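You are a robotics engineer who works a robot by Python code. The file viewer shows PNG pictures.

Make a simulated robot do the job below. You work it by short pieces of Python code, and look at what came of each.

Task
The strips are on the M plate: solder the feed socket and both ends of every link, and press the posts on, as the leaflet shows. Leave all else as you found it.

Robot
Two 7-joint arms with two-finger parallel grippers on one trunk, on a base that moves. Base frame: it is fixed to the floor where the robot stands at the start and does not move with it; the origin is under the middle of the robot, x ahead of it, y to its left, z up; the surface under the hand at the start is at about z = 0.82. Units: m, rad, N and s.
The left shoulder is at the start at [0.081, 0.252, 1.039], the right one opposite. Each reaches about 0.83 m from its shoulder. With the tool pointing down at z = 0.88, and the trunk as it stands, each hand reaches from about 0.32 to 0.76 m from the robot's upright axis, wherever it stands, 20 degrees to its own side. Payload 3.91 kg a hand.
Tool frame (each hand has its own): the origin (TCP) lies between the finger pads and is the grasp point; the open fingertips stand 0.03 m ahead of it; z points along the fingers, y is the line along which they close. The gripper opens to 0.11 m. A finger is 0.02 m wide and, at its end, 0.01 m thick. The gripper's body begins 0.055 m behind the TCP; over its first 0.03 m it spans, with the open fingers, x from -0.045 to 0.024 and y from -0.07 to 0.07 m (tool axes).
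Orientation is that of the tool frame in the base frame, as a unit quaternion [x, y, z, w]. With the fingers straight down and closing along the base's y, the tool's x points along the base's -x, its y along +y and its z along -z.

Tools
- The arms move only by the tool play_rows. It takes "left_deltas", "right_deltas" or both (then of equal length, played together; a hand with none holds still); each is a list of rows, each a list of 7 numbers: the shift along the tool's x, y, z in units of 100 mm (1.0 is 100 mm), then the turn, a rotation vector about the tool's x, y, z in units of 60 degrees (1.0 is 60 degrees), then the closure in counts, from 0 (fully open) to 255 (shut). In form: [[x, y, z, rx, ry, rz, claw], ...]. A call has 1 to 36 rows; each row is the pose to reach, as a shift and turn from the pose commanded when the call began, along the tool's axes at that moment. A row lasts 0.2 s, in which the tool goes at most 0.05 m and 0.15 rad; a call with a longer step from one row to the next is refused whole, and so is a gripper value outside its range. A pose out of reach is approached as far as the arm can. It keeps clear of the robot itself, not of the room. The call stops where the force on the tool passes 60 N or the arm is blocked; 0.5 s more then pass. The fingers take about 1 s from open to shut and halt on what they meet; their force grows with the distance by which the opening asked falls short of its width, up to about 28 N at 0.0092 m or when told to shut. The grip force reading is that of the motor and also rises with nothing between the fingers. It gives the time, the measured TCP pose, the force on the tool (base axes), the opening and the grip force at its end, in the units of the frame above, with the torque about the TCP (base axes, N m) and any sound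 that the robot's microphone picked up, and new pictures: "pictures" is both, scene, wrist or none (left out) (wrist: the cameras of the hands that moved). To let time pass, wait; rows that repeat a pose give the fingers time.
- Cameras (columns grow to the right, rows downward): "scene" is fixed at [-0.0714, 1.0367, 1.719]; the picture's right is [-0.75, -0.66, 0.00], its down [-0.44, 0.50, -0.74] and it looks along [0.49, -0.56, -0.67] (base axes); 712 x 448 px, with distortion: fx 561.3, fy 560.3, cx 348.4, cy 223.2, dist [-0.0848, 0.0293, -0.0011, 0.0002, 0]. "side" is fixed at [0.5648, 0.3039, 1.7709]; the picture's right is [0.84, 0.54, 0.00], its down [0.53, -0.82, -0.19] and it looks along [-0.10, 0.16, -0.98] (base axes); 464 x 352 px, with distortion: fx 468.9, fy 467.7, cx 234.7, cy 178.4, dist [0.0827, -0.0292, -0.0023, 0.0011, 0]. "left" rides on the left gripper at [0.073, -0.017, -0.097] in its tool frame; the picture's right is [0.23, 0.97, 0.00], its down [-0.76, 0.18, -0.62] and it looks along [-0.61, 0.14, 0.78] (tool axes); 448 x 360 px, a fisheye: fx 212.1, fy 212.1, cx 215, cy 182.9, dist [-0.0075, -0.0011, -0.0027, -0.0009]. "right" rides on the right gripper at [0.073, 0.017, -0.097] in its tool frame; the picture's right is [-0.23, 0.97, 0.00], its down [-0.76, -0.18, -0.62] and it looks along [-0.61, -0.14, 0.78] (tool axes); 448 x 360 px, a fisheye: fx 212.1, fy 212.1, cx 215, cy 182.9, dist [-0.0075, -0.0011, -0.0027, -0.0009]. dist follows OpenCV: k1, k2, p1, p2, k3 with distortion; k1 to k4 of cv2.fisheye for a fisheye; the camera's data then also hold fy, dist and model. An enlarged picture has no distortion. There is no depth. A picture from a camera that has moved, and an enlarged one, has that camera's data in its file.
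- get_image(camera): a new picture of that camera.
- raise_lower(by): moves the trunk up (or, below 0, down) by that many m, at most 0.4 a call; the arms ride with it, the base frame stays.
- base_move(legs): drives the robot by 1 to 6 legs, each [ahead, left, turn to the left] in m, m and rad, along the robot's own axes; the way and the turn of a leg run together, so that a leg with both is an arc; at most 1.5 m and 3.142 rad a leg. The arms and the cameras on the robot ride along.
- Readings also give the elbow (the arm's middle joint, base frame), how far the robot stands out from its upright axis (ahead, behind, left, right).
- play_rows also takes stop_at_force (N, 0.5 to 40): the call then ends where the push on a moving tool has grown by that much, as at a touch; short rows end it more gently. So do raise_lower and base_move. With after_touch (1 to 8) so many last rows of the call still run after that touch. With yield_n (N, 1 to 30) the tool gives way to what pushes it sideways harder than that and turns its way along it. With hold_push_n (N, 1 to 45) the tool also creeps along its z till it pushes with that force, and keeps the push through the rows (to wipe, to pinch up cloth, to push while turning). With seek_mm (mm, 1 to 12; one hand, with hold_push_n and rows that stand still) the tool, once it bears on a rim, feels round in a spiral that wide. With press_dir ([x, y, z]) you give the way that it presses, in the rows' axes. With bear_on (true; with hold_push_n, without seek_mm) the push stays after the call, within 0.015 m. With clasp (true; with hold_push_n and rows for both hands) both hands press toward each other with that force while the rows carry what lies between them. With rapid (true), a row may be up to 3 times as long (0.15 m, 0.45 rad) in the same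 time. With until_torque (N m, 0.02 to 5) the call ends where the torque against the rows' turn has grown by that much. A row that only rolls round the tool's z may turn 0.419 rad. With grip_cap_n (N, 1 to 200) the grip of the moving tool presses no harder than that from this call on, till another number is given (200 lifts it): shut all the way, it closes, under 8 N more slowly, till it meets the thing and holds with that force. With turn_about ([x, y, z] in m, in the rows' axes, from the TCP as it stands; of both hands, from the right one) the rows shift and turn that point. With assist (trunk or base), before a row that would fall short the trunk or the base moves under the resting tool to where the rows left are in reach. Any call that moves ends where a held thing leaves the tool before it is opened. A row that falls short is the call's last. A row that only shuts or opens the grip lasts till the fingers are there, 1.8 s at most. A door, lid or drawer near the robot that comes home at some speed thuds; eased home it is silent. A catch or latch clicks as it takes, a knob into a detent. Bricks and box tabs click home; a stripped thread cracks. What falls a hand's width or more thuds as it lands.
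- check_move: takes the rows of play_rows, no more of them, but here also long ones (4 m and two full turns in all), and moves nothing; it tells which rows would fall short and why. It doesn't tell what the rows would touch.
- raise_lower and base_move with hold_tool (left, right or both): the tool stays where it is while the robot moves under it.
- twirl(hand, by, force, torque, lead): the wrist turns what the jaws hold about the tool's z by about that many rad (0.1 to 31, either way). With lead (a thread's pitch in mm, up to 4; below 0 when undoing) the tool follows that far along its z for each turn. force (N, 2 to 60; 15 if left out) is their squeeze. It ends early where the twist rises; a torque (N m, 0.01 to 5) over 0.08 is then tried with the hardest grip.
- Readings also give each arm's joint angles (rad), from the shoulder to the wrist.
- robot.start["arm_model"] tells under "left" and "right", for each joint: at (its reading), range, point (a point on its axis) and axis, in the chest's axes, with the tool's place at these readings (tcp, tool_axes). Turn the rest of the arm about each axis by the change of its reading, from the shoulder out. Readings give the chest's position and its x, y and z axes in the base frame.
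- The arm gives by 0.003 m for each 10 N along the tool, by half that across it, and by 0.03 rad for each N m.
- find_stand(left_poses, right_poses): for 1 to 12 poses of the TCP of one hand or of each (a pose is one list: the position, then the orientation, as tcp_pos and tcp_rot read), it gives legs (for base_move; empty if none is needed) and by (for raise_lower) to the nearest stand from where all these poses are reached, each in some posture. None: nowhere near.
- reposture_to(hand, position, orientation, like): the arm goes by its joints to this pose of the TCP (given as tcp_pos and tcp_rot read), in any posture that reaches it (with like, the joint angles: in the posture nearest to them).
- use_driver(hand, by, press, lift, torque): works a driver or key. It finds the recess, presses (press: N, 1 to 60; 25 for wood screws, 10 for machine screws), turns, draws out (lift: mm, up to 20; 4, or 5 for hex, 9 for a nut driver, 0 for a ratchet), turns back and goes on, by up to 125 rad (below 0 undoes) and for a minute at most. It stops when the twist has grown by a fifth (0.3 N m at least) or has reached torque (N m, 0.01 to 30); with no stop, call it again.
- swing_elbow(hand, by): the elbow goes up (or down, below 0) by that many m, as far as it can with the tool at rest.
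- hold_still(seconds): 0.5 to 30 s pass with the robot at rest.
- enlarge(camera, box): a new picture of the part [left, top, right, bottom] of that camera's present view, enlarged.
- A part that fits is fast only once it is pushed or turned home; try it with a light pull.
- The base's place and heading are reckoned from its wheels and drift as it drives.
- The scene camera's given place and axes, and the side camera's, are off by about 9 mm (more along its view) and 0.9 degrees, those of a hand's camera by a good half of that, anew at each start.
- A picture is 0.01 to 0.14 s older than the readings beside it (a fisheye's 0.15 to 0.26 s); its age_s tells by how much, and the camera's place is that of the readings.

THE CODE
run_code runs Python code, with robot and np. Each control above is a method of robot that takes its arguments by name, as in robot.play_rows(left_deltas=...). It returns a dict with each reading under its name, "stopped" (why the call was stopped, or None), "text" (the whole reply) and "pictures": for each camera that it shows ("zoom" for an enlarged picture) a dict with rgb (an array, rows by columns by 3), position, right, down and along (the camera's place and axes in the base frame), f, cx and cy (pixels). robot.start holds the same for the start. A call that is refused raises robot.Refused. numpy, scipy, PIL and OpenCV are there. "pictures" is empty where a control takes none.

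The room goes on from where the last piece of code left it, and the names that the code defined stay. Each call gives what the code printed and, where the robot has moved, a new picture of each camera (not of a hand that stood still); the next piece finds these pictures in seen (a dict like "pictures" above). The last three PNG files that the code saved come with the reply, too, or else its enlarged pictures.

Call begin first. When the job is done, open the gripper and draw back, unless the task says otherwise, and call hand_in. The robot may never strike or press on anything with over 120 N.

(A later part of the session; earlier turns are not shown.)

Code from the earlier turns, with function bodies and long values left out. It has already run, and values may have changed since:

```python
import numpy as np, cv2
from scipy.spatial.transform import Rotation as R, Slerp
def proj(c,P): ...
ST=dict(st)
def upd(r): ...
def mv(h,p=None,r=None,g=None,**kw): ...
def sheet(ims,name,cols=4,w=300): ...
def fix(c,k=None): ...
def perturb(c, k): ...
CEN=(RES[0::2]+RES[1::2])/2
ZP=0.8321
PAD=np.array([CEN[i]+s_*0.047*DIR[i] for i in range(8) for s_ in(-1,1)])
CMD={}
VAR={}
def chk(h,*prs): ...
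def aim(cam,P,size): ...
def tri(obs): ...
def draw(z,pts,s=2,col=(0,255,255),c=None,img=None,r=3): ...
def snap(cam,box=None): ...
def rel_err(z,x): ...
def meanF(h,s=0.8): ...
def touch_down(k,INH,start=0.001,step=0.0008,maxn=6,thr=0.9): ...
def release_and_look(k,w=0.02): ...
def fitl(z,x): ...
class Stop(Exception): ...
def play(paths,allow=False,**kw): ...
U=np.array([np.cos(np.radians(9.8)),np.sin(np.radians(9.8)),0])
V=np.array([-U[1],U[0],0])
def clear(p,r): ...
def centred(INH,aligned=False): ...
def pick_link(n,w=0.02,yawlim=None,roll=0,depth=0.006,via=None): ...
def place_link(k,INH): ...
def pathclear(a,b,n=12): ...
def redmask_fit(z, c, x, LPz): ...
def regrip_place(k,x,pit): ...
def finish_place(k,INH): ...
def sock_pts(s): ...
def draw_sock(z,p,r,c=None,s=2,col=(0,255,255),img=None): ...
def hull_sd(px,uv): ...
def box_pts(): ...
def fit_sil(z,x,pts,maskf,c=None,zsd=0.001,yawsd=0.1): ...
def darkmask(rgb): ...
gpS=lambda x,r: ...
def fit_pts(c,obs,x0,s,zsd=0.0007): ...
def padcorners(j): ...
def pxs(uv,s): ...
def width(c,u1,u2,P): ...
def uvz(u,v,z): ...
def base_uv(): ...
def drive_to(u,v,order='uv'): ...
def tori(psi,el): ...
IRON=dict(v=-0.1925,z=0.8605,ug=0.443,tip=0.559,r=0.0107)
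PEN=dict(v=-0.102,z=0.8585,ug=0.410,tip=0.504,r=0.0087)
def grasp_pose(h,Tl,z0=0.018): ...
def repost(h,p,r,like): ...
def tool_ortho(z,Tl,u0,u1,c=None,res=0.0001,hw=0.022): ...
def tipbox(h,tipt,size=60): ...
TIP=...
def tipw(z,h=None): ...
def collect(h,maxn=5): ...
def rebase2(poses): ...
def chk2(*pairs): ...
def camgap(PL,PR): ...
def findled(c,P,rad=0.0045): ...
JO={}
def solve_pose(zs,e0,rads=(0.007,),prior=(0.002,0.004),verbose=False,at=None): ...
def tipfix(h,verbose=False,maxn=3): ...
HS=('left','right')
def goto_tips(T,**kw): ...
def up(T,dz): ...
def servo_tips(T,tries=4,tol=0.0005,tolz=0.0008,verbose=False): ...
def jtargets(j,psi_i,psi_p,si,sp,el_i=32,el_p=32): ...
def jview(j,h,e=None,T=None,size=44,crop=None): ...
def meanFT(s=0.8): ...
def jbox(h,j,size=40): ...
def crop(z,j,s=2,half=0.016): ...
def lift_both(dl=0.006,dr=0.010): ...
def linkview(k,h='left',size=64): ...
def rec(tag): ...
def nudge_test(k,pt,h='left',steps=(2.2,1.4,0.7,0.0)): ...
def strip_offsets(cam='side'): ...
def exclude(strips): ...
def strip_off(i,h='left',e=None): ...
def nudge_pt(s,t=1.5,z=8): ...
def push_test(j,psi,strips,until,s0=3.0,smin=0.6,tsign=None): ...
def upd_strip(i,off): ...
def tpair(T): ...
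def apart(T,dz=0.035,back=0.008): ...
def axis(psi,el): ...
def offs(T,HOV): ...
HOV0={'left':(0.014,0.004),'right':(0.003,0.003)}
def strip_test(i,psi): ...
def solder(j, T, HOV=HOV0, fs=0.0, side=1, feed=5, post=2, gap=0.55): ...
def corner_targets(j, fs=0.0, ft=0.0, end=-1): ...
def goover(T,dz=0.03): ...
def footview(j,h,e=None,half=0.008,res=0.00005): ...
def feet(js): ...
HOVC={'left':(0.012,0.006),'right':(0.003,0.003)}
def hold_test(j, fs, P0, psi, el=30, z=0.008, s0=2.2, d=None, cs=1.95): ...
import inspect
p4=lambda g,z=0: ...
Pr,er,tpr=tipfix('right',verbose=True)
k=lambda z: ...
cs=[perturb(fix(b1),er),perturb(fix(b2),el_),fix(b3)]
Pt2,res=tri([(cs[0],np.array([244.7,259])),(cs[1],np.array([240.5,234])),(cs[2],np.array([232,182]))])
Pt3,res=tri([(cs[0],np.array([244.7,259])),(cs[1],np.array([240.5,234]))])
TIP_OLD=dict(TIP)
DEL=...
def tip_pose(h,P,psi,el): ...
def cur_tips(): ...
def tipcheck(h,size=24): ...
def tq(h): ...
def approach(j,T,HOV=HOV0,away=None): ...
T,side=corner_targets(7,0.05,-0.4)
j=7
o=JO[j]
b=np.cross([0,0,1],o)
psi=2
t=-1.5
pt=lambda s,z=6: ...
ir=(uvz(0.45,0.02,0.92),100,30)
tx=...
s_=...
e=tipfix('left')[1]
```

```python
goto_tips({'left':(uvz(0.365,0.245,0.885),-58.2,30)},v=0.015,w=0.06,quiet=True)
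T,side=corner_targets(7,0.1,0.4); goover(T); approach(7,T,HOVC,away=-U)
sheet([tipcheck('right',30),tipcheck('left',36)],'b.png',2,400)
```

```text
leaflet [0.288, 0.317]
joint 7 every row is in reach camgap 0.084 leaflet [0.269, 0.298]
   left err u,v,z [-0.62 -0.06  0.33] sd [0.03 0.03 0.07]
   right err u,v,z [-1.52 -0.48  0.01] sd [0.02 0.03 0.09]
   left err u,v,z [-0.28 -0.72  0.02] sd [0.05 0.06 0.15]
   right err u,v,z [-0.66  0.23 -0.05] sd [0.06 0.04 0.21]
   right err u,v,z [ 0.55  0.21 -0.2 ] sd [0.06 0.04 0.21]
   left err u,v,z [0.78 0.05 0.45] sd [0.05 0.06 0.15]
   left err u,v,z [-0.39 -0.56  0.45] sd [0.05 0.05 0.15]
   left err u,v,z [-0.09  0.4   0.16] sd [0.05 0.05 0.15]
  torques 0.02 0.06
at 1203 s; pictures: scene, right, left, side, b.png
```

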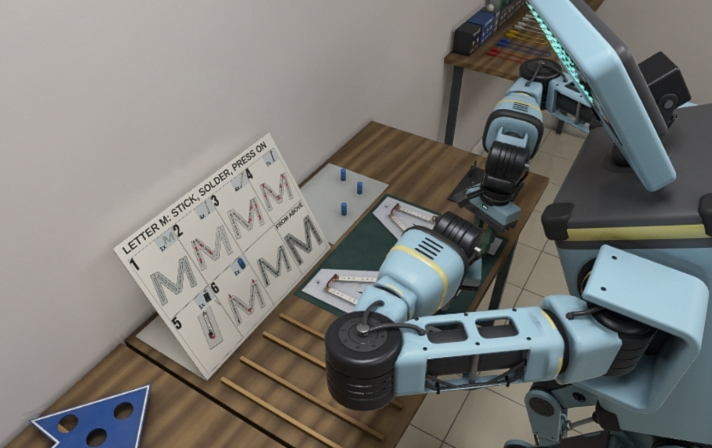

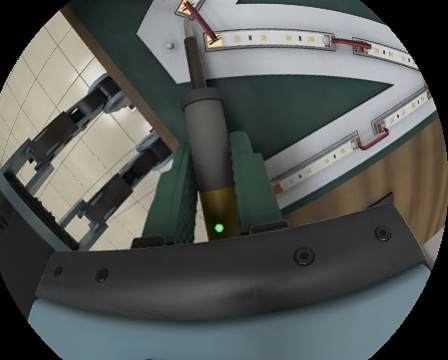

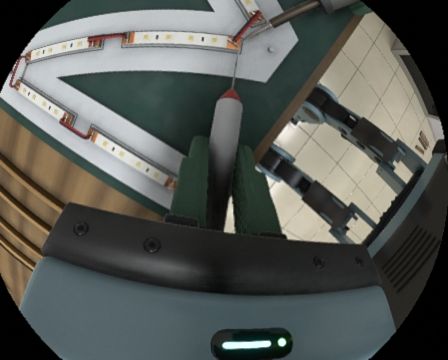

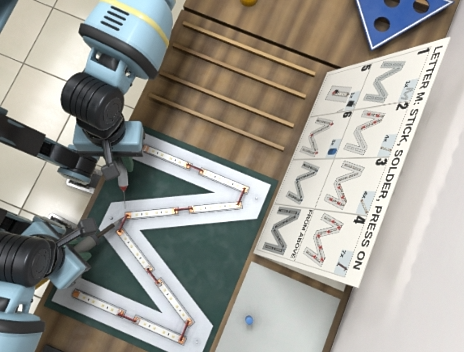

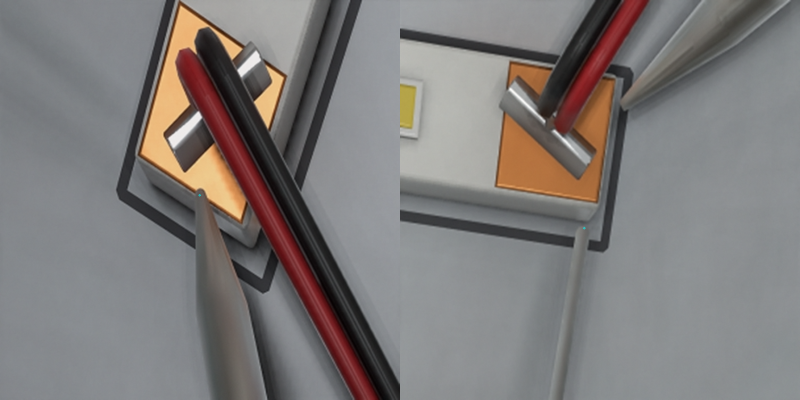

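```python
log=solder(7,T,HOVC,fs=0.1,side=side)
if log: sheet(log+[tipcheck('right',30)],'a.png',4,350)
```

```text
iron down 1.7 iron [-2.6  2.5  1.2] wire  Tq 0.27 0.03
  iron adj 2.5 iron [-1.9  2.7  0.6] wire  Tq 0.29 0.02
  fed 6.6 iron [-1.9  2.8 -0.1] wire [0.2 3.2 5.2] Tq 0.21 0.01
  lifted 11.3 iron [-8.4  5.6 10.6] wire [ 9.3  7.5 17.1] Tq 0.04 0.03
at 1214 s; pictures: scene, right, side, a.png
```

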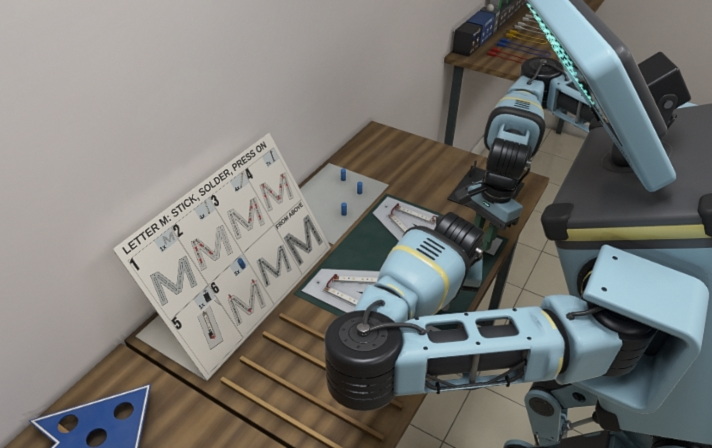

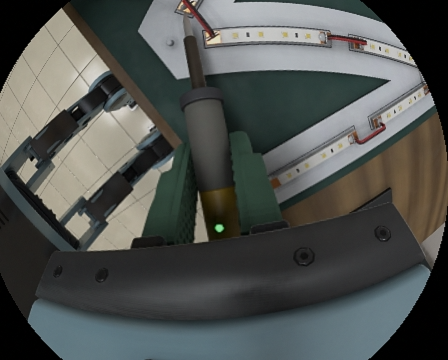

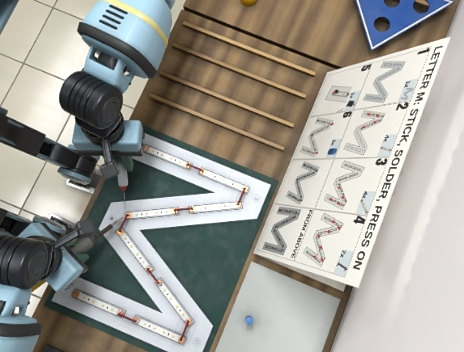

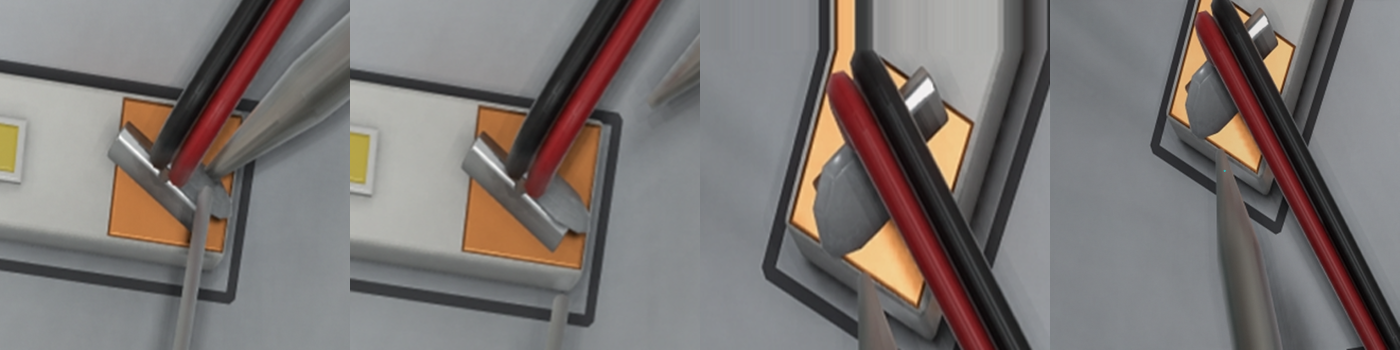

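```python
def tipviews(size=24):
    global CV
    Pr,er,tpr=tipfix('right',maxn=5); Pl,el_,tpl=tipfix('left',maxn=5)
    b1=aim('right',Pr,size); b2=aim('left',Pr,size); b3=aim('side',Pr,14)
    cs=[perturb(fix(b1),er),perturb(fix(b2),el_),fix(b3)]; CV=(cs,tpr)
    ims=[draw(z,[Pr],c=c,r=2) for z,c in zip((b1,b2,b3),cs)]
    sheet(ims,'a.png',3,448); print([proj(c,Pr).round(1) for c in cs])
tipviews()
```

```text
[array([219.4, 223.7]), array([238.1, 235.5]), array([233.7, 169.1])]
at 1214 s; pictures: a.png
```

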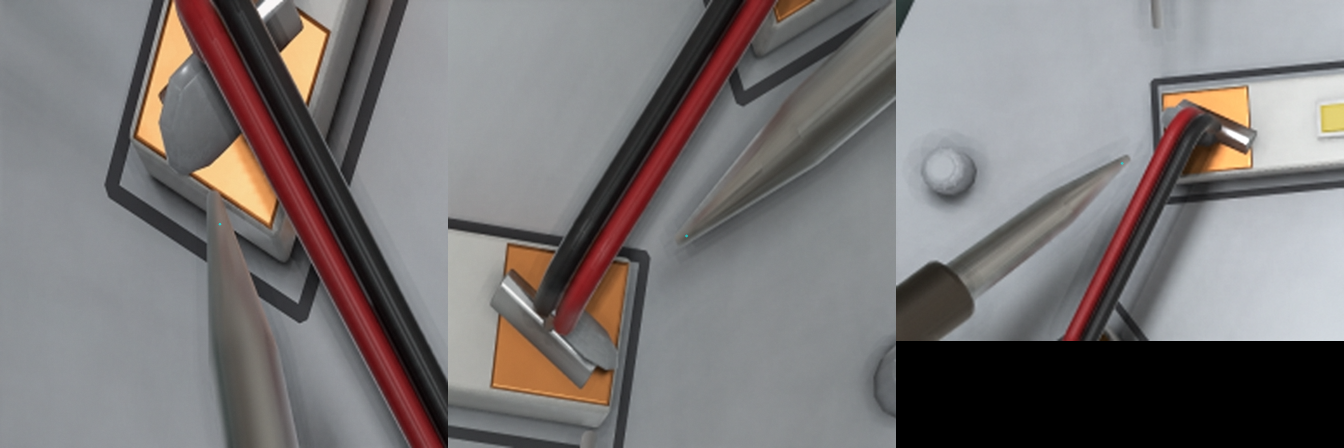

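```python
def recal(r_,l_):
    cs,tpr=CV; P,res=tri([(cs[0],np.array(r_,float)),(cs[1],np.array(l_,float))]); t=tpr[1].inv().apply(P-tpr[0]); print(res,'new',t*1e3,'old',TIP['right']*1e3)
    TIP['right']=t; DEL['right']=np.degrees(np.arctan2(TIP_OLD['right'][2],TIP_OLD['right'][0])-np.arctan2(t[2],t[0])); print(DEL)
recal((212.5,196),(233,239))
feet([7,8])
```

```text
[0.14, 0.14] new [94.2273 -0.5297 81.1292] old [93.0943 -0.4947 82.3119]
{'left': 0.0, 'right': np.float64(8.528573361365499)}
at 1214 s; pictures: a.png
```

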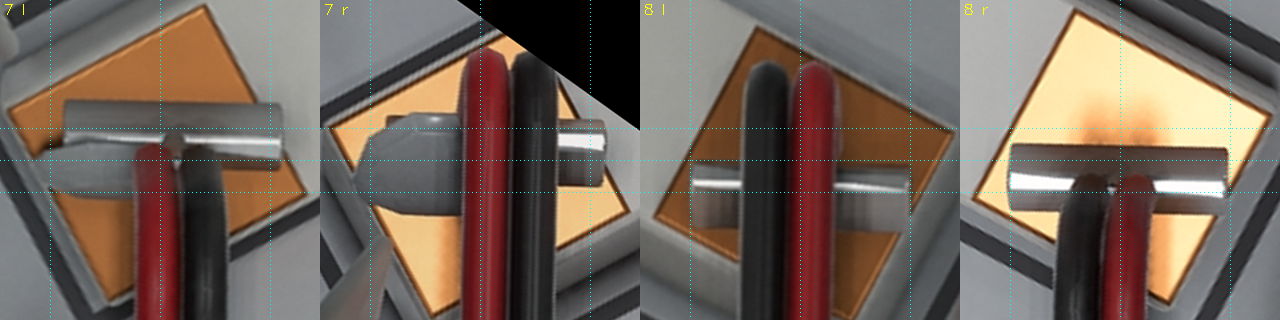

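```python
def bond_test(j,psi,fs,ir,el=40,z=7,Fmax=0.5,over=1.3):
    o=JO[j]; b=np.cross([0,0,1],o); d=np.array([np.cos(np.radians(psi)),np.sin(np.radians(psi)),0]); t=1.5*np.sign(d@b)
    pt=lambda s,z=z:{'left':(PAD[j]+(s*o+t*b)*1e-3+[0,0,z*1e-3],psi,el)}
    tx=chk2((tip_pose('left',*pt(8,45)['left']),tip_pose('right',*ir)),(tip_pose('left',*pt(2)['left']),tip_pose('right',*ir))); assert 'every' in tx,tx
    assert clear(*tip_pose('left',*pt(2)['left']))[1]>0.015
    C=cur_tips(); goto_tips({h:(np.r_[C[h][0][:2],max(C[h][0][2],ZP+0.04)],*C[h][1:]) for h in HS},v=0.008,quiet=True)
    goto_tips({'right':ir},v=0.015,w=0.06,quiet=True)
    goto_tips(pt(8,45),v=0.015,w=0.06,quiet=True)
    goto_tips(pt(8,24),v=0.006,hold=2,quiet=True); servo_tips(pt(8,24),tries=1)
    goto_tips(pt(fs+5.5,z+1),v=0.003,hold=2,quiet=True); servo_tips(pt(fs+5.5,z+1),tries=1); goto_tips(pt(fs+4),v=0.001,hold=2,quiet=True); servo_tips(pt(fs+4),tries=1)
    ims=[footview(j,'left')]; F0=meanFT(1.5)['left']; s_=fs+2.4
    for i in range(9):
        goto_tips(pt(s_),v=0.0006,hold=2,quiet=True); P,e,tp=tipfix('left',maxn=5); F=meanFT(1.5)['left']-F0; q=((P-PAD[j])@np.array([o,b,[0,0,1]]).T*1e3).round(2)
        print(round(s_,2),'tip',q,'F',round(F@o,2))
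        if F@o>Fmax or q[0]<fs+1.8-over: break
        s_-=0.45
    ims.append(footview(j,'left',e)); goto_tips(pt(fs+4.5),v=0.001,quiet=True); ims.append(footview(j,'left'))
    goto_tips(pt(8,35),v=0.005,quiet=True); sheet(ims,'a.png',3,320)
bond_test(7,2,0.95,(uvz(0.45,0.02,0.92),100,30))
```

```text
left err u,v,z [0.51 0.33 0.  ] sd [0.02 0.02 0.03]
   left err u,v,z [-0.22 -0.12  0.44] sd [0.02 0.03 0.04]
   left err u,v,z [ 0.01 -0.16 -0.61] sd [0.01 0.02 0.03]
3.35 tip [ 4.01 -1.5   7.53] F -0.14
2.9 tip [ 2.45 -1.37  7.32] F -0.3
2.45 tip [ 2.44 -1.31  7.31] F -0.07
2.0 tip [ 2.44 -1.32  7.31] F -0.05
1.55 tip [ 2.37 -1.95  7.08] F 0.1
1.1 tip [ 1.45 -1.88  7.21] F -0.24
0.65 tip [ 0.96 -1.15  7.17] F -0.15
at 1250 s; pictures: scene, right, left, side, a.png
```

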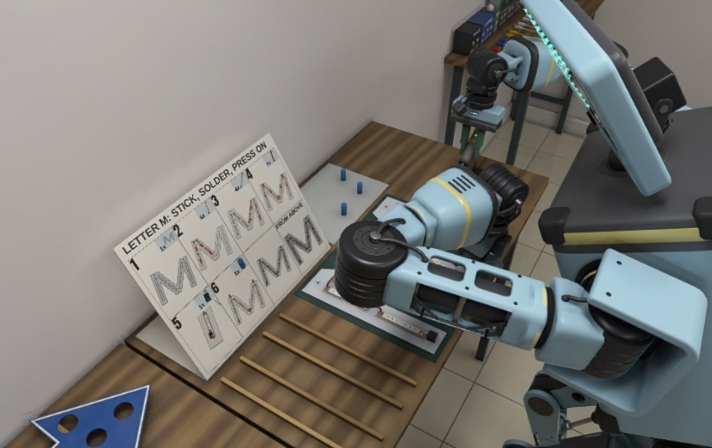

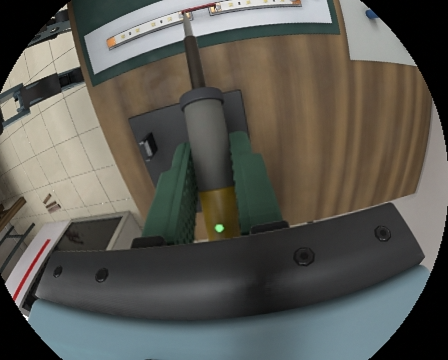

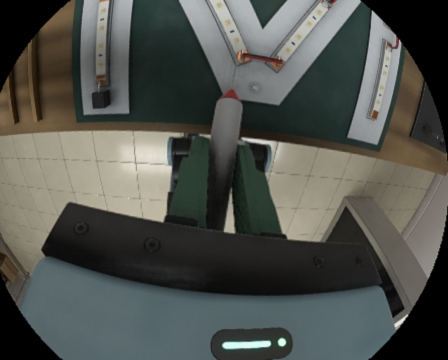

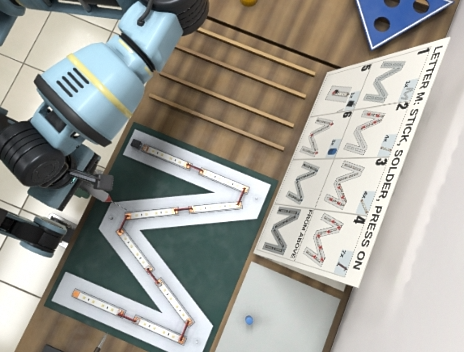

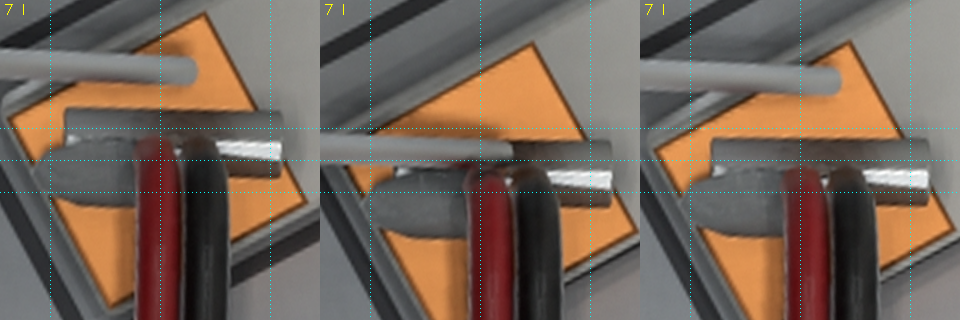

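```python
exclude([3])
goto_tips({'left':(uvz(0.40,0.36,0.91),-60,32)},v=0.015,w=0.06,quiet=True)
for i in range(8): print(i,strip_off(i,'side'))
```

```text
0 [array([ 0.08, -0.03]), array([0.04, 0.  ])]
1 [array([-0.07, -0.06]), array([-0.09, -0.05])]
2 [array([0.07, 0.02]), array([0.06, 0.01])]
3 [array([0.24, 0.46]), array([0.27, 1.06])]
4 [array([-0.02, -0.29]), array([-0.07, -0.33])]
5 [array([-0.35, -0.53]), array([-0.34, -0.64])]
6 [array([ 0.05, -0.08]), array([ 0.05, -0.03])]
7 [array([-0.02, -0.07]), array([-0.02, -0.04])]
at 1254 s; pictures: scene, left, side, 2904_zoom.png, 2905_zoom.png, 2906_zoom.png
```

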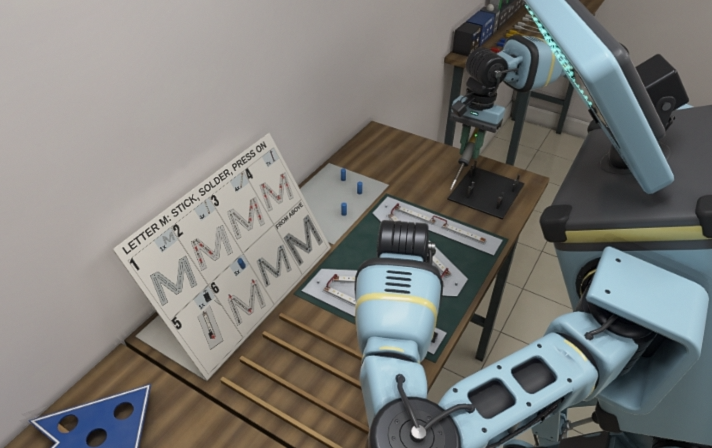

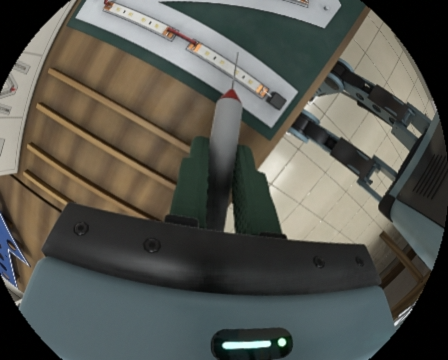

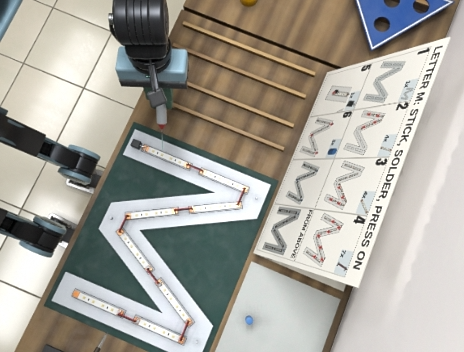

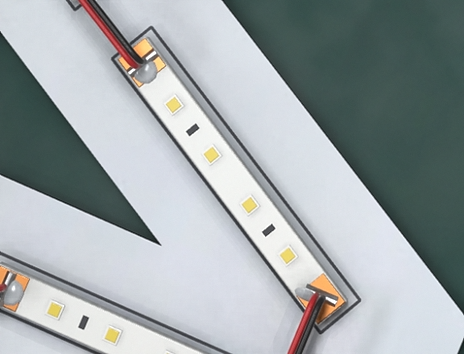

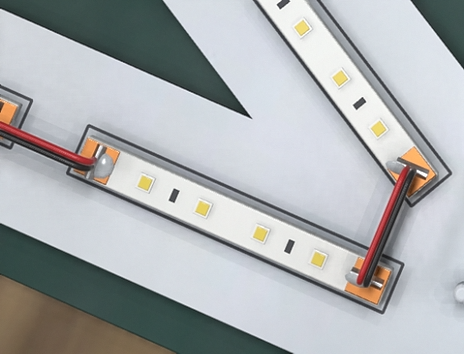

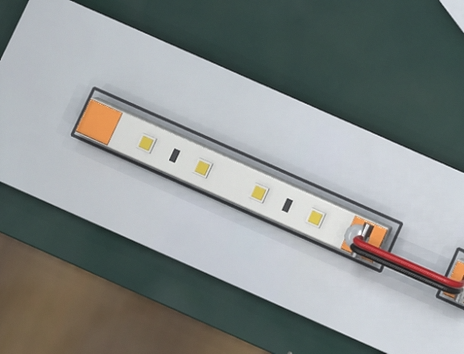

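```python
src=inspect.getsource(strip_test).replace("exclude([i])","exclude([i]+EXC)").replace("exclude([]);","exclude(EXC);").replace("ir=(P0+0.05*d+[0,0,0.05],psi+180,32)","ir=(P0+0.06*d+[0,0,0.06],psi+180,24)")
EXC=[3]; exec(src)
strip_test(2,-52); print(strip_off(2,'side'))
```

```text
left err u,v,z [-0.83 -1.08 -0.49] sd [0.01 0.01 0.05]
   left err u,v,z [-0.72 -0.12  0.58] sd [0.01 0.01 0.05]
   left err u,v,z [ 0.55 -0.05  0.35] sd [0.01 0.01 0.05]
 strip 2 gap cmd 0.5 F -0.0 [array([0.07, 0.  ]), array([0.06, 0.01])]
 strip 2 gap cmd 0.0 F 0.05 [array([0.07, 0.  ]), array([0.06, 0.01])]
 strip 2 gap cmd -0.5 F 0.08 [array([0.07, 0.  ]), array([0.06, 0.  ])]
 strip 2 gap cmd -1.0 F 0.14 [array([0.07, 0.  ]), array([0.06, 0.  ])]
 strip 2 gap cmd -1.5 F 0.77 [array([0.07, 0.01]), array([0.06, 0.01])]
[array([0.07, 0.01]), array([0.06, 0.  ])]
at 1282 s; pictures: scene, right, left, side, 2935_zoom.png, 2938_zoom.png, 2941_zoom.png
```

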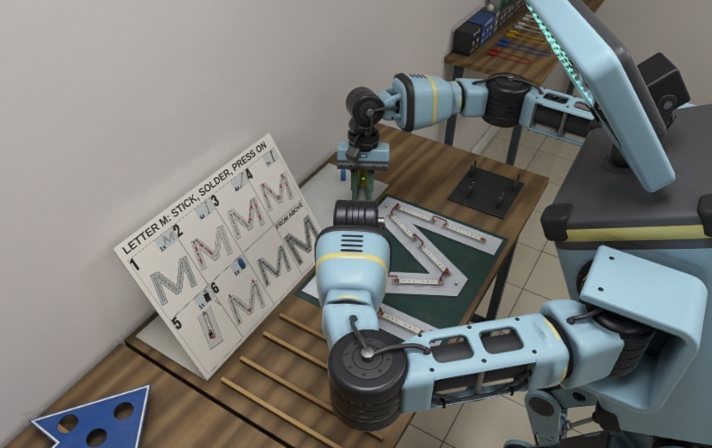

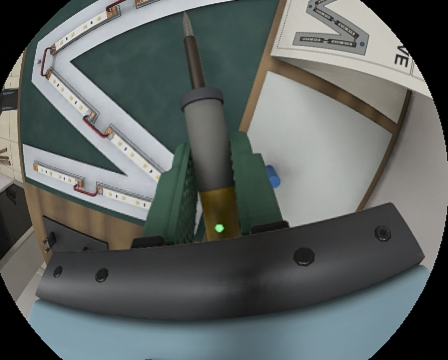

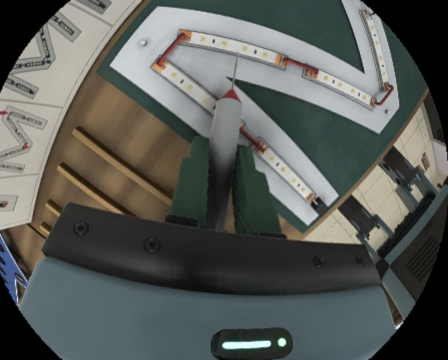

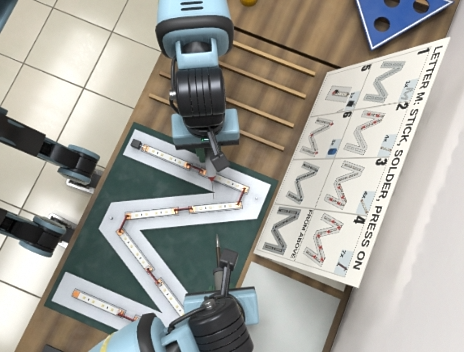

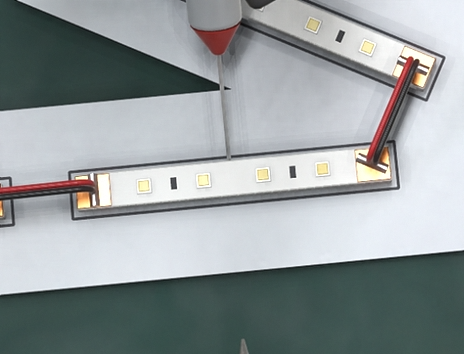

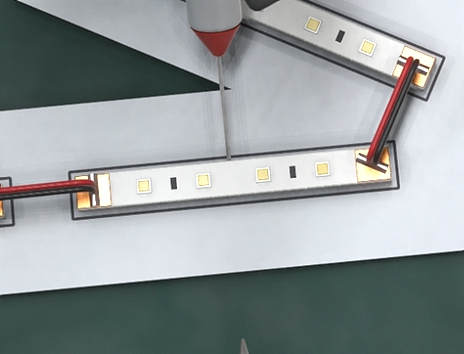

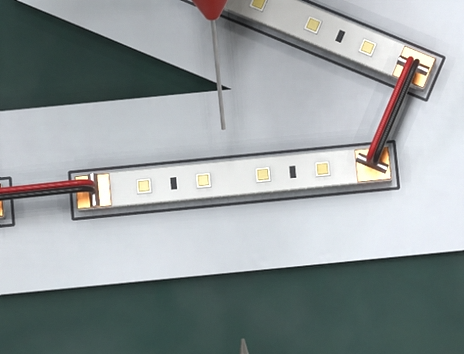

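```python
j=8; o=JO[j]; b=np.cross([0,0,1],o); psi=6; t=1.0
pt=lambda s,z=6:{'left':(PAD[j]+(s*o+t*b)*1e-3+[0,0,z*1e-3],psi,40)}
ir=(uvz(0.45,0.0,0.92),100,30)
C=cur_tips(); goto_tips({h:(np.r_[C[h][0][:2],max(C[h][0][2],ZP+0.05)],*C[h][1:]) for h in HS},v=0.008,quiet=True)
goto_tips({'right':ir},v=0.015,w=0.06,quiet=True)
goto_tips(pt(8,45),v=0.015,w=0.06,quiet=True)
goto_tips(pt(8,24),v=0.006,hold=2,quiet=True); servo_tips(pt(8,24),tries=1)
goto_tips(pt(7,7),v=0.003,hold=2,quiet=True); servo_tips(pt(7,7),tries=1); goto_tips(pt(4.5),v=0.001,hold=2,quiet=True); servo_tips(pt(4.5),tries=1)
s_=2.8
for i in range(10):
    goto_tips(pt(s_),v=0.0005,hold=2,quiet=True); P,e,tp=tipfix('left',maxn=5); q=((P-PAD[j])@np.array([o,b,[0,0,1]]).T*1e3).round(2); so=strip_off(3,'side'); sl=strip_off(3,'left',e)
    print(round(s_,2),'tip',q,so,sl); v=so[1] if so[1] is not None else sl[1]
    if v is None or v[1]<0.6: break
    s_-=0.35
goto_tips(pt(5),v=0.001,quiet=True)
e=tipfix('left')[1]
sheet([footview(7,'left',e),footview(8,'left',e),aim('left',PAD[j],50)['rgb']],'a.png',3,320)
goto_tips(pt(7,35),v=0.005,quiet=True)
```

```text
left err u,v,z [-0.56  0.6  -1.71] sd [0.03 0.03 0.12]
   left err u,v,z [0.04 0.06 0.42] sd [0.04 0.03 0.13]
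   left err u,v,z [-0.29  1.16 -0.7 ] sd [0.03 0.03 0.12]
2.8 tip [1.12 0.51 6.06] [array([-0.1 ,  0.06]), array([-0.05,  0.27])] [None, array([-0.04,  0.17])]
at 1301 s; pictures: scene, right, left, side, a.png
```

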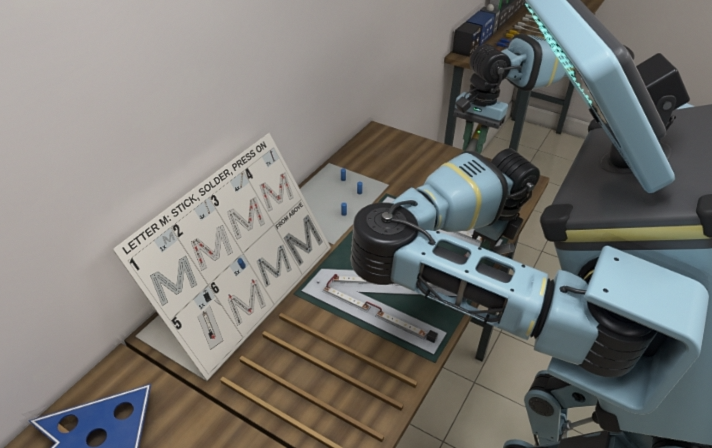

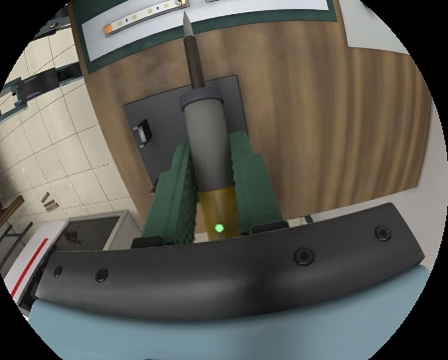

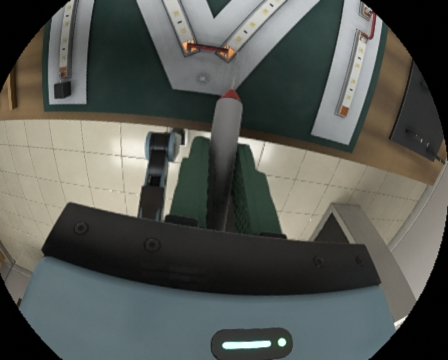

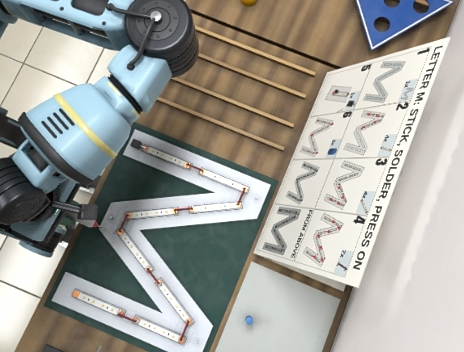

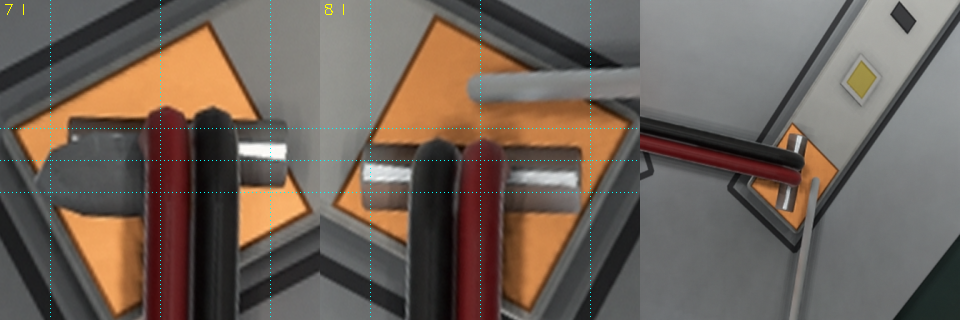

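```python
upd_strip(3,(0.0,0.15)); EXC=[]
def edge_pose(P,psi,el=-2):
    r=tori(psi,el); return np.array(P)-r.apply([-0.01,0,0.03]),r
Pp=CEN[3].copy(); Pp[2]=ZP
pe=edge_pose(Pp,-52); ph=edge_pose(Pp+[0,0,0.05],-52)
print(chk('left',ph,pe),clear(*pe),pe[0]+pe[1].apply(TIP['left']),cur_tips())
```

```text
every row is in reach (np.float64(0.394), np.float64(0.202), np.float64(-0.205)) [0.4238 0.2397 0.8526] {'left': (array([0.3389, 0.2391, 0.8671]), np.float64(6.000000000000001), np.float64(40.000000000000014)), 'right': (array([0.4433, 0.0777, 0.9199]), np.float64(100.18707906390846), np.float64(29.656787631819117))}
at 1301 s; pictures: scene, side
```

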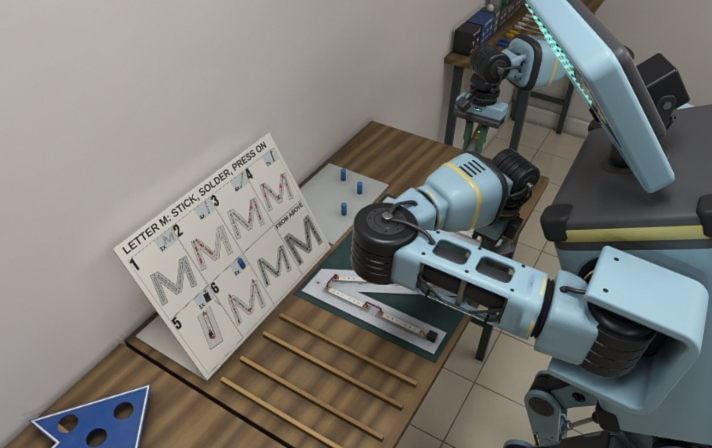

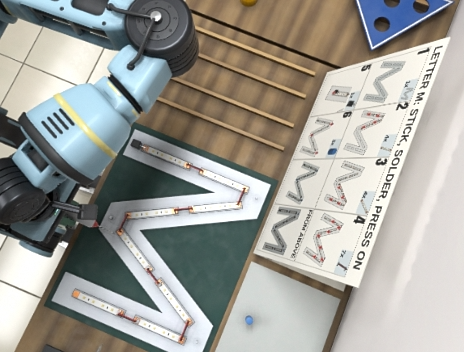

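```python
mv('left',CMD['left'][0]+[0,0,0.025],v=0.01,quiet=True)
mv('left',*ph,v=0.015,w=0.06,hold=2,quiet=True)
def fixcmd(h,maxn=5):
    P,e,tp=tipfix(h,maxn=maxn); d=CMD[h][0]-tp[0]; print(h,'tcp err',(np.array([d@U,d@V,d[2]])*1e3).round(2),'rot',np.degrees((tp[1]*CMD[h][1].inv()).as_rotvec()).round(2),'sd',(solve_pose.sd*1e3).round(2))
    CMD[h]=(CMD[h][0]-0.85*d,R.from_rotvec(0.4*(tp[1]*CMD[h][1].inv()).as_rotvec())*CMD[h][1]); VAR[h]=0.3; return e,tp
fixcmd('left')
mv('left',*edge_pose(Pp+[0,0,0.010],-52),v=0.004,hold=2,quiet=True); e,tp=fixcmd('left')
sheet([aim('side',Pp,90)['rgb'],aim('scene',Pp,120)['rgb'],aim('right',Pp,90)['rgb']],'a.png',3,460)
```

```text
left tcp err [-0.18 -0.44 -0.43] rot [ 0.17 -0.17  0.18] sd [0.02 0.02 0.01]
left tcp err [-0.57  0.15  0.19] rot [ 0.05 -0.18  0.25] sd [0.02 0.03 0.04]
at 1309 s; pictures: scene, left, side, a.png
```

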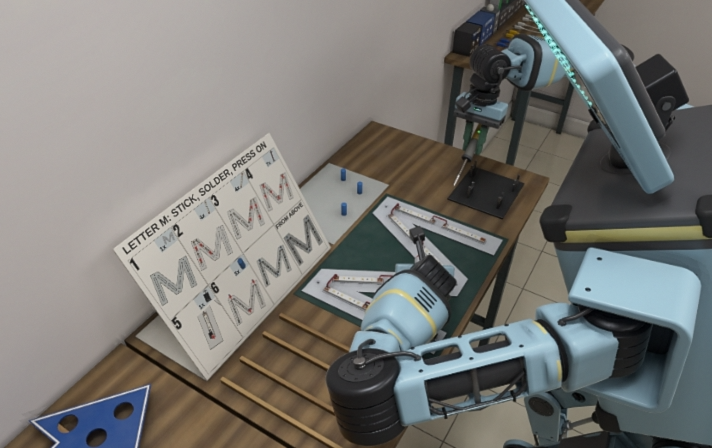

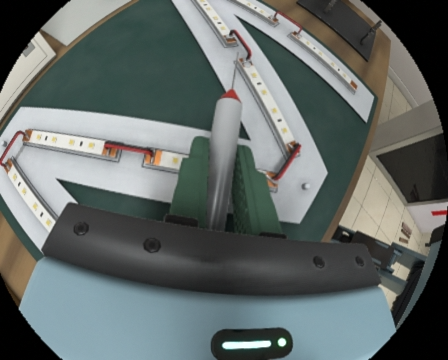

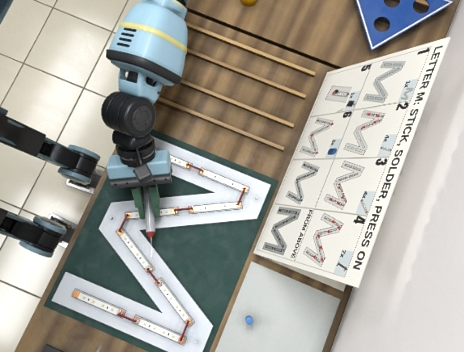

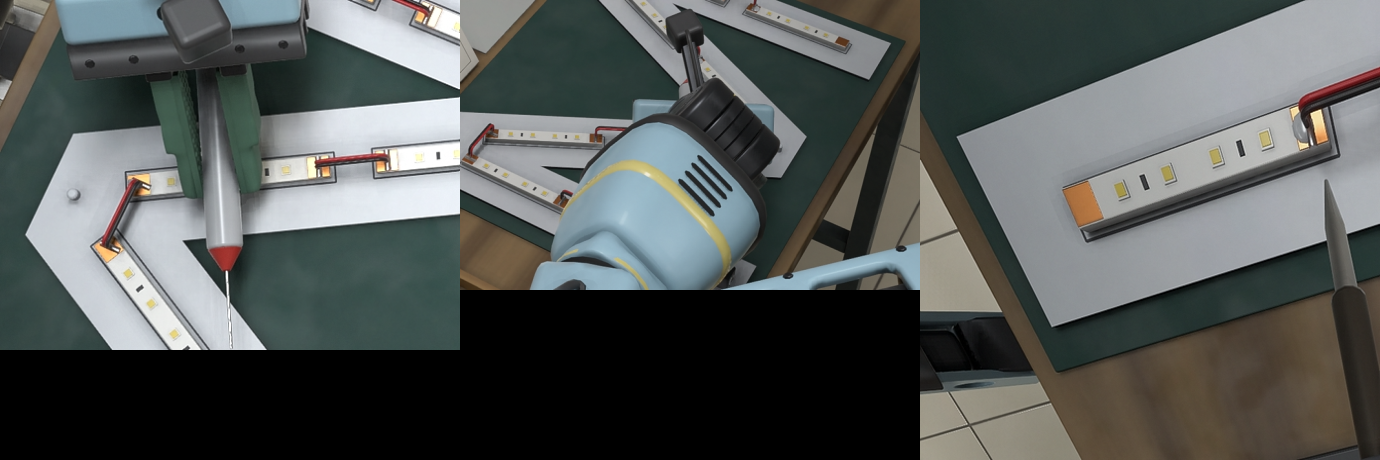

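```python
def press_down(h,posef,z0=0.003,Fz=10,zmin=-0.009,hold=2.0,step=0.001):
    mv(h,*posef(z0),v=0.002,hold=2,quiet=True); F0=meanF(h,1.0); z=z0
    while z>zmin:
        z-=step; mv(h,*posef(z),v=0.0005,nmin=2,hold=2,quiet=True,allow=True); F=np.array(ST[h+'_ft_force'])-F0
        print('  z',round(z*1e3,1),'F',F.round(1),'T',np.round(ST[h+'_ft_torque'],2))
        if F[2]>Fz-1.5 or np.hypot(F[0],F[1])>7: break
    r=upd(robot.hold_still(seconds=hold)); print('  held',(np.array(r.get(h+'_mean force',r[h+'_ft_force']))-F0).round(1),[l for l in r['text'].split('\n') if 'sound' in l or 'heard' in l])
    return z
posef=lambda z:edge_pose(Pp+[0,0,z],-52)
zz=press_down('left',posef)
sheet([aim('side',Pp,90)['rgb'],snap('left',[100,20,340,260])['rgb']],'a.png',2,460)
mv('left',*posef(0.004),v=0.001,quiet=True,allow=True); mv('left',*posef(0.05),v=0.008,quiet=True)
print(strip_off(3,'side'))
```

```text
z 2.0 F [0.6 0.7 0.8] T [-0.03  0.02  0.01]
  z 1.0 F [-0.2 -1.1  1. ] T [ 0.01 -0.03  0.02]
  z 0.0 F [ 0.3 -0.4 -0.5] T [ 0.01  0.06 -0.02]
  z -1.0 F [-0.8 -0.6 -0.2] T [0.02 0.   0.01]
  z -2.0 F [0.1 0.1 3.8] T [-0.02 -0.03  0.03]
  z -3.0 F [0.1 0.7 5.4] T [-0.05 -0.04  0.01]
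  z -4.0 F [0.1 0.8 7. ] T [-0.05 -0.08  0.03]
  z -5.0 F [-0.1  1.1  9.2] T [-0.07 -0.06  0.  ]
  held [-0.1  1.   8.8] []
[array([-0.06,  0.06]), None]
at 1326 s; pictures: scene, left, side, a.png
```

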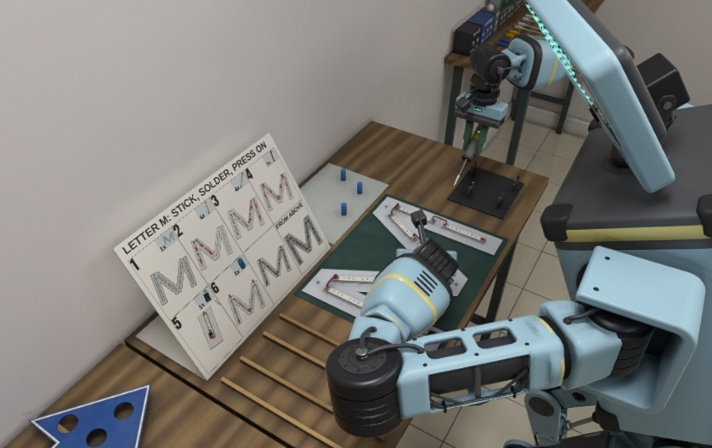

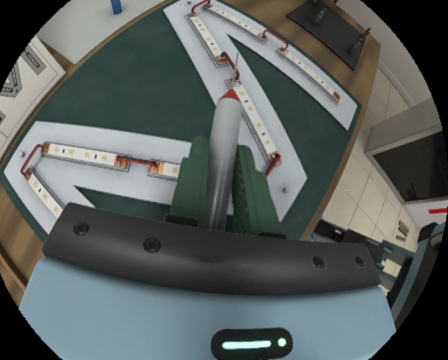

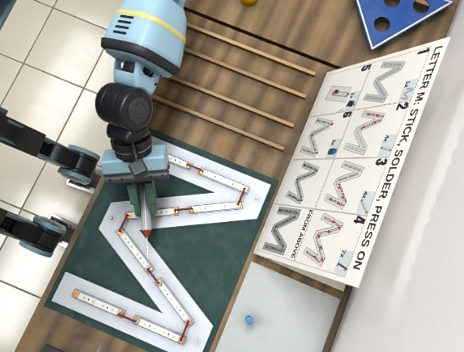

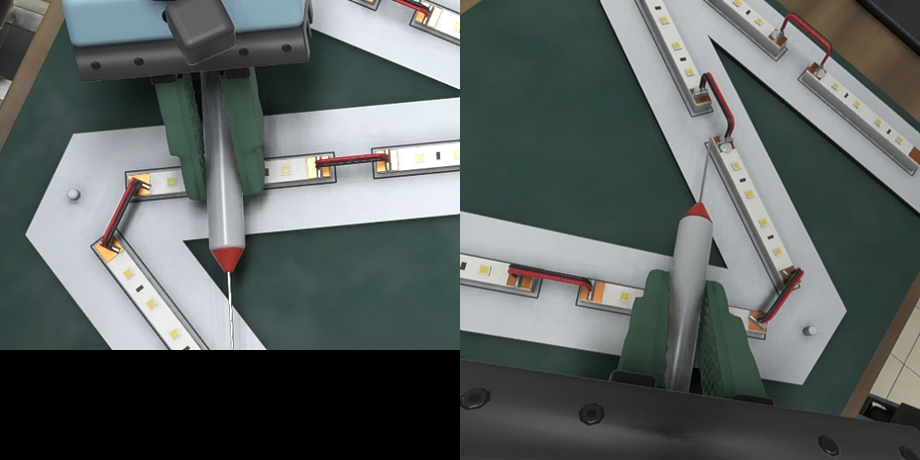

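```python
mv('left',*posef(0.07),v=0.01,quiet=True)
goto_tips({'left':(Pp+[0,0,0.06],-52,32)},v=0.015,w=0.06,quiet=True)
strip_test(3,-52); print(strip_off(3,'side')); sheet([tipcheck('left')],'a.png',1,300)
```

```text
left err u,v,z [ 0.51 -0.43 -0.47] sd [0.02 0.02 0.06]
   left err u,v,z [ 0.22 -0.26  0.45] sd [0.02 0.03 0.07]
 strip 3 gap cmd 0.5 F -0.18 [array([-0.08,  0.06]), array([-0.04,  0.29])]
 strip 3 gap cmd 0.0 F -0.28 [array([-0.08,  0.06]), array([-0.04,  0.29])]
 strip 3 gap cmd -0.5 F 0.69 [array([-0.08,  0.07]), array([-0.04,  0.3 ])]
 strip 3 gap cmd -1.0 F 0.72 [array([-0.08,  0.08]), array([-0.04,  0.3 ])]
[array([-0.08,  0.08]), array([-0.04,  0.3 ])]
at 1352 s; pictures: scene, right, left, side, a.png
```

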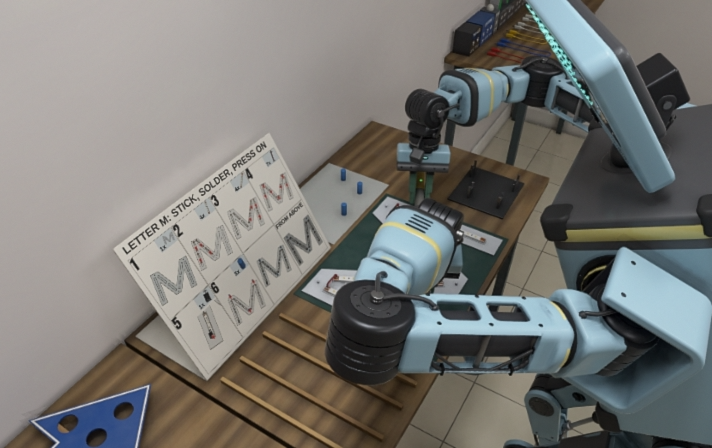

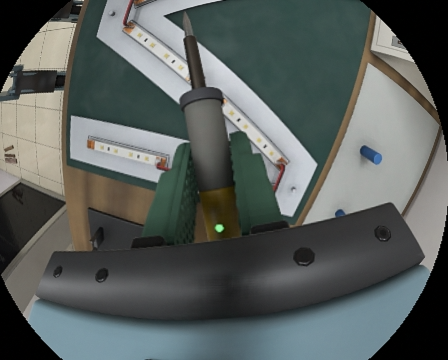

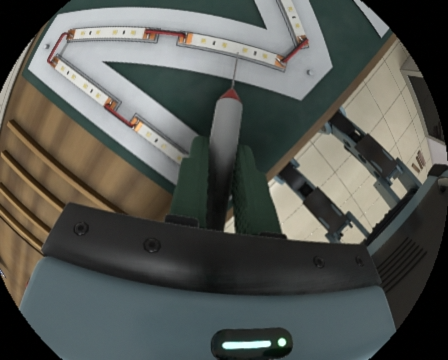

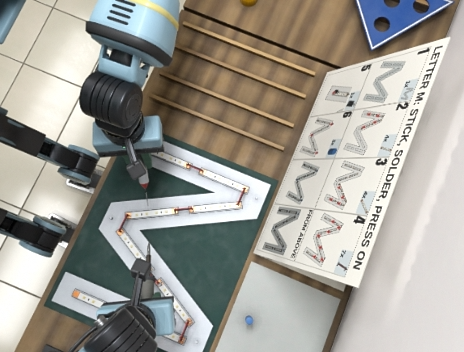

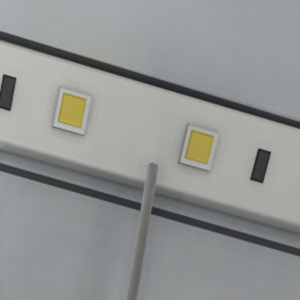

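```python
print(PEN,IRON)
C=cur_tips(); goto_tips({h:(np.r_[C[h][0][:2],max(C[h][0][2],ZP+0.06)],*C[h][1:]) for h in HS},v=0.008,quiet=True)
goto_tips({'right':(uvz(0.45,-0.12,0.93),100,28)},v=0.015,w=0.06,quiet=True)
for i in (4,5):
    Pp=(PAD[2*i]+PAD[2*i+1])/2; Pp[2]=ZP
    print(i,chk('left',edge_pose(Pp+[0,0,0.05],-108.4),edge_pose(Pp,-108.4)),clear(*edge_pose(Pp,-108.4)),camgap(edge_pose(Pp,-108.4),CMD['right']))
```

```text
{'v': -0.1022, 'z': 0.8585, 'ug': 0.41, 'tip': 0.504, 'r': 0.009, 'vseen': -0.1009} {'v': -0.1949, 'z': 0.8605, 'ug': 0.445, 'tip': 0.559, 'r': 0.011}
4 every row is in reach (np.float64(0.299), np.float64(0.128), np.float64(-0.124)) 0.37117389475361234
5 every row is in reach (np.float64(0.185), np.float64(0.061), np.float64(-0.062)) 0.3272000809027916
at 1358 s; pictures: scene, right, left, side
```

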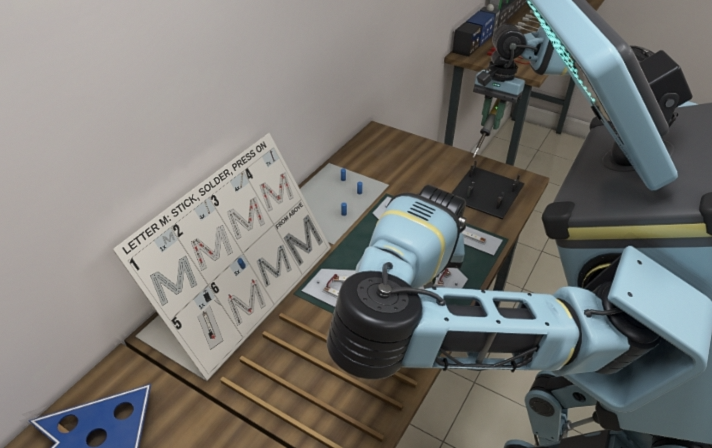

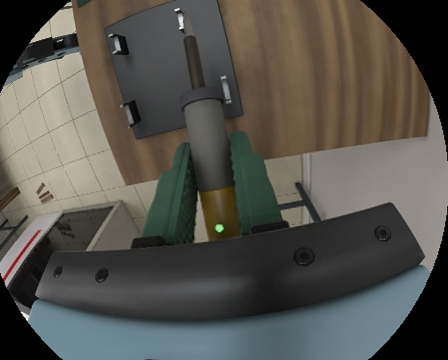

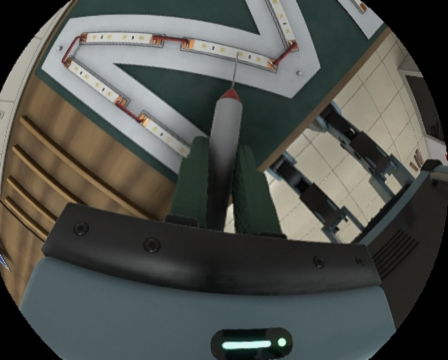

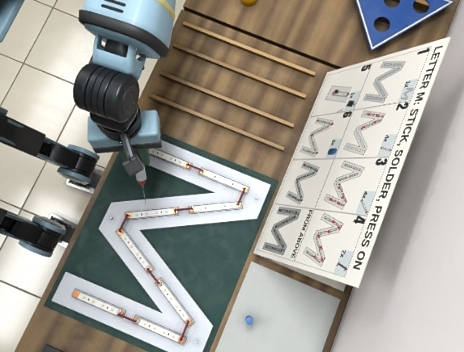

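```python
def hover_strip(i,psi):
    global Pp,posef
    Pp=(PAD[2*i]+PAD[2*i+1])/2; Pp[2]=ZP; P_=Pp.copy(); posef=lambda z:edge_pose(P_+[0,0,z],psi)
    print(pathclear(CMD['left'],posef(0.06))); assert pathclear(CMD['left'],posef(0.06))[1]>0.03
    mv('left',*posef(0.06),v=0.015,w=0.06,hold=2,quiet=True); fixcmd('left')
    mv('left',*posef(0.022),v=0.005,hold=2,quiet=True); fixcmd('left')
hover_strip(4,-104)
sheet([aim('side',Pp+[0,0,0.03],130)['rgb'],aim('scene',Pp+[0,0,0.03],170)['rgb']],'a.png',2,600)
```

```text
[ 0.311  0.162 -0.181]
left tcp err [-1.5  -0.11 -1.13] rot [ 0.21 -0.07  0.05] sd [0.05 0.09 0.04]
left tcp err [-0.16  0.72 -0.63] rot [0.28 0.15 0.24] sd [0.03 0.07 0.04]
at 1364 s; pictures: scene, left, side, a.png
```

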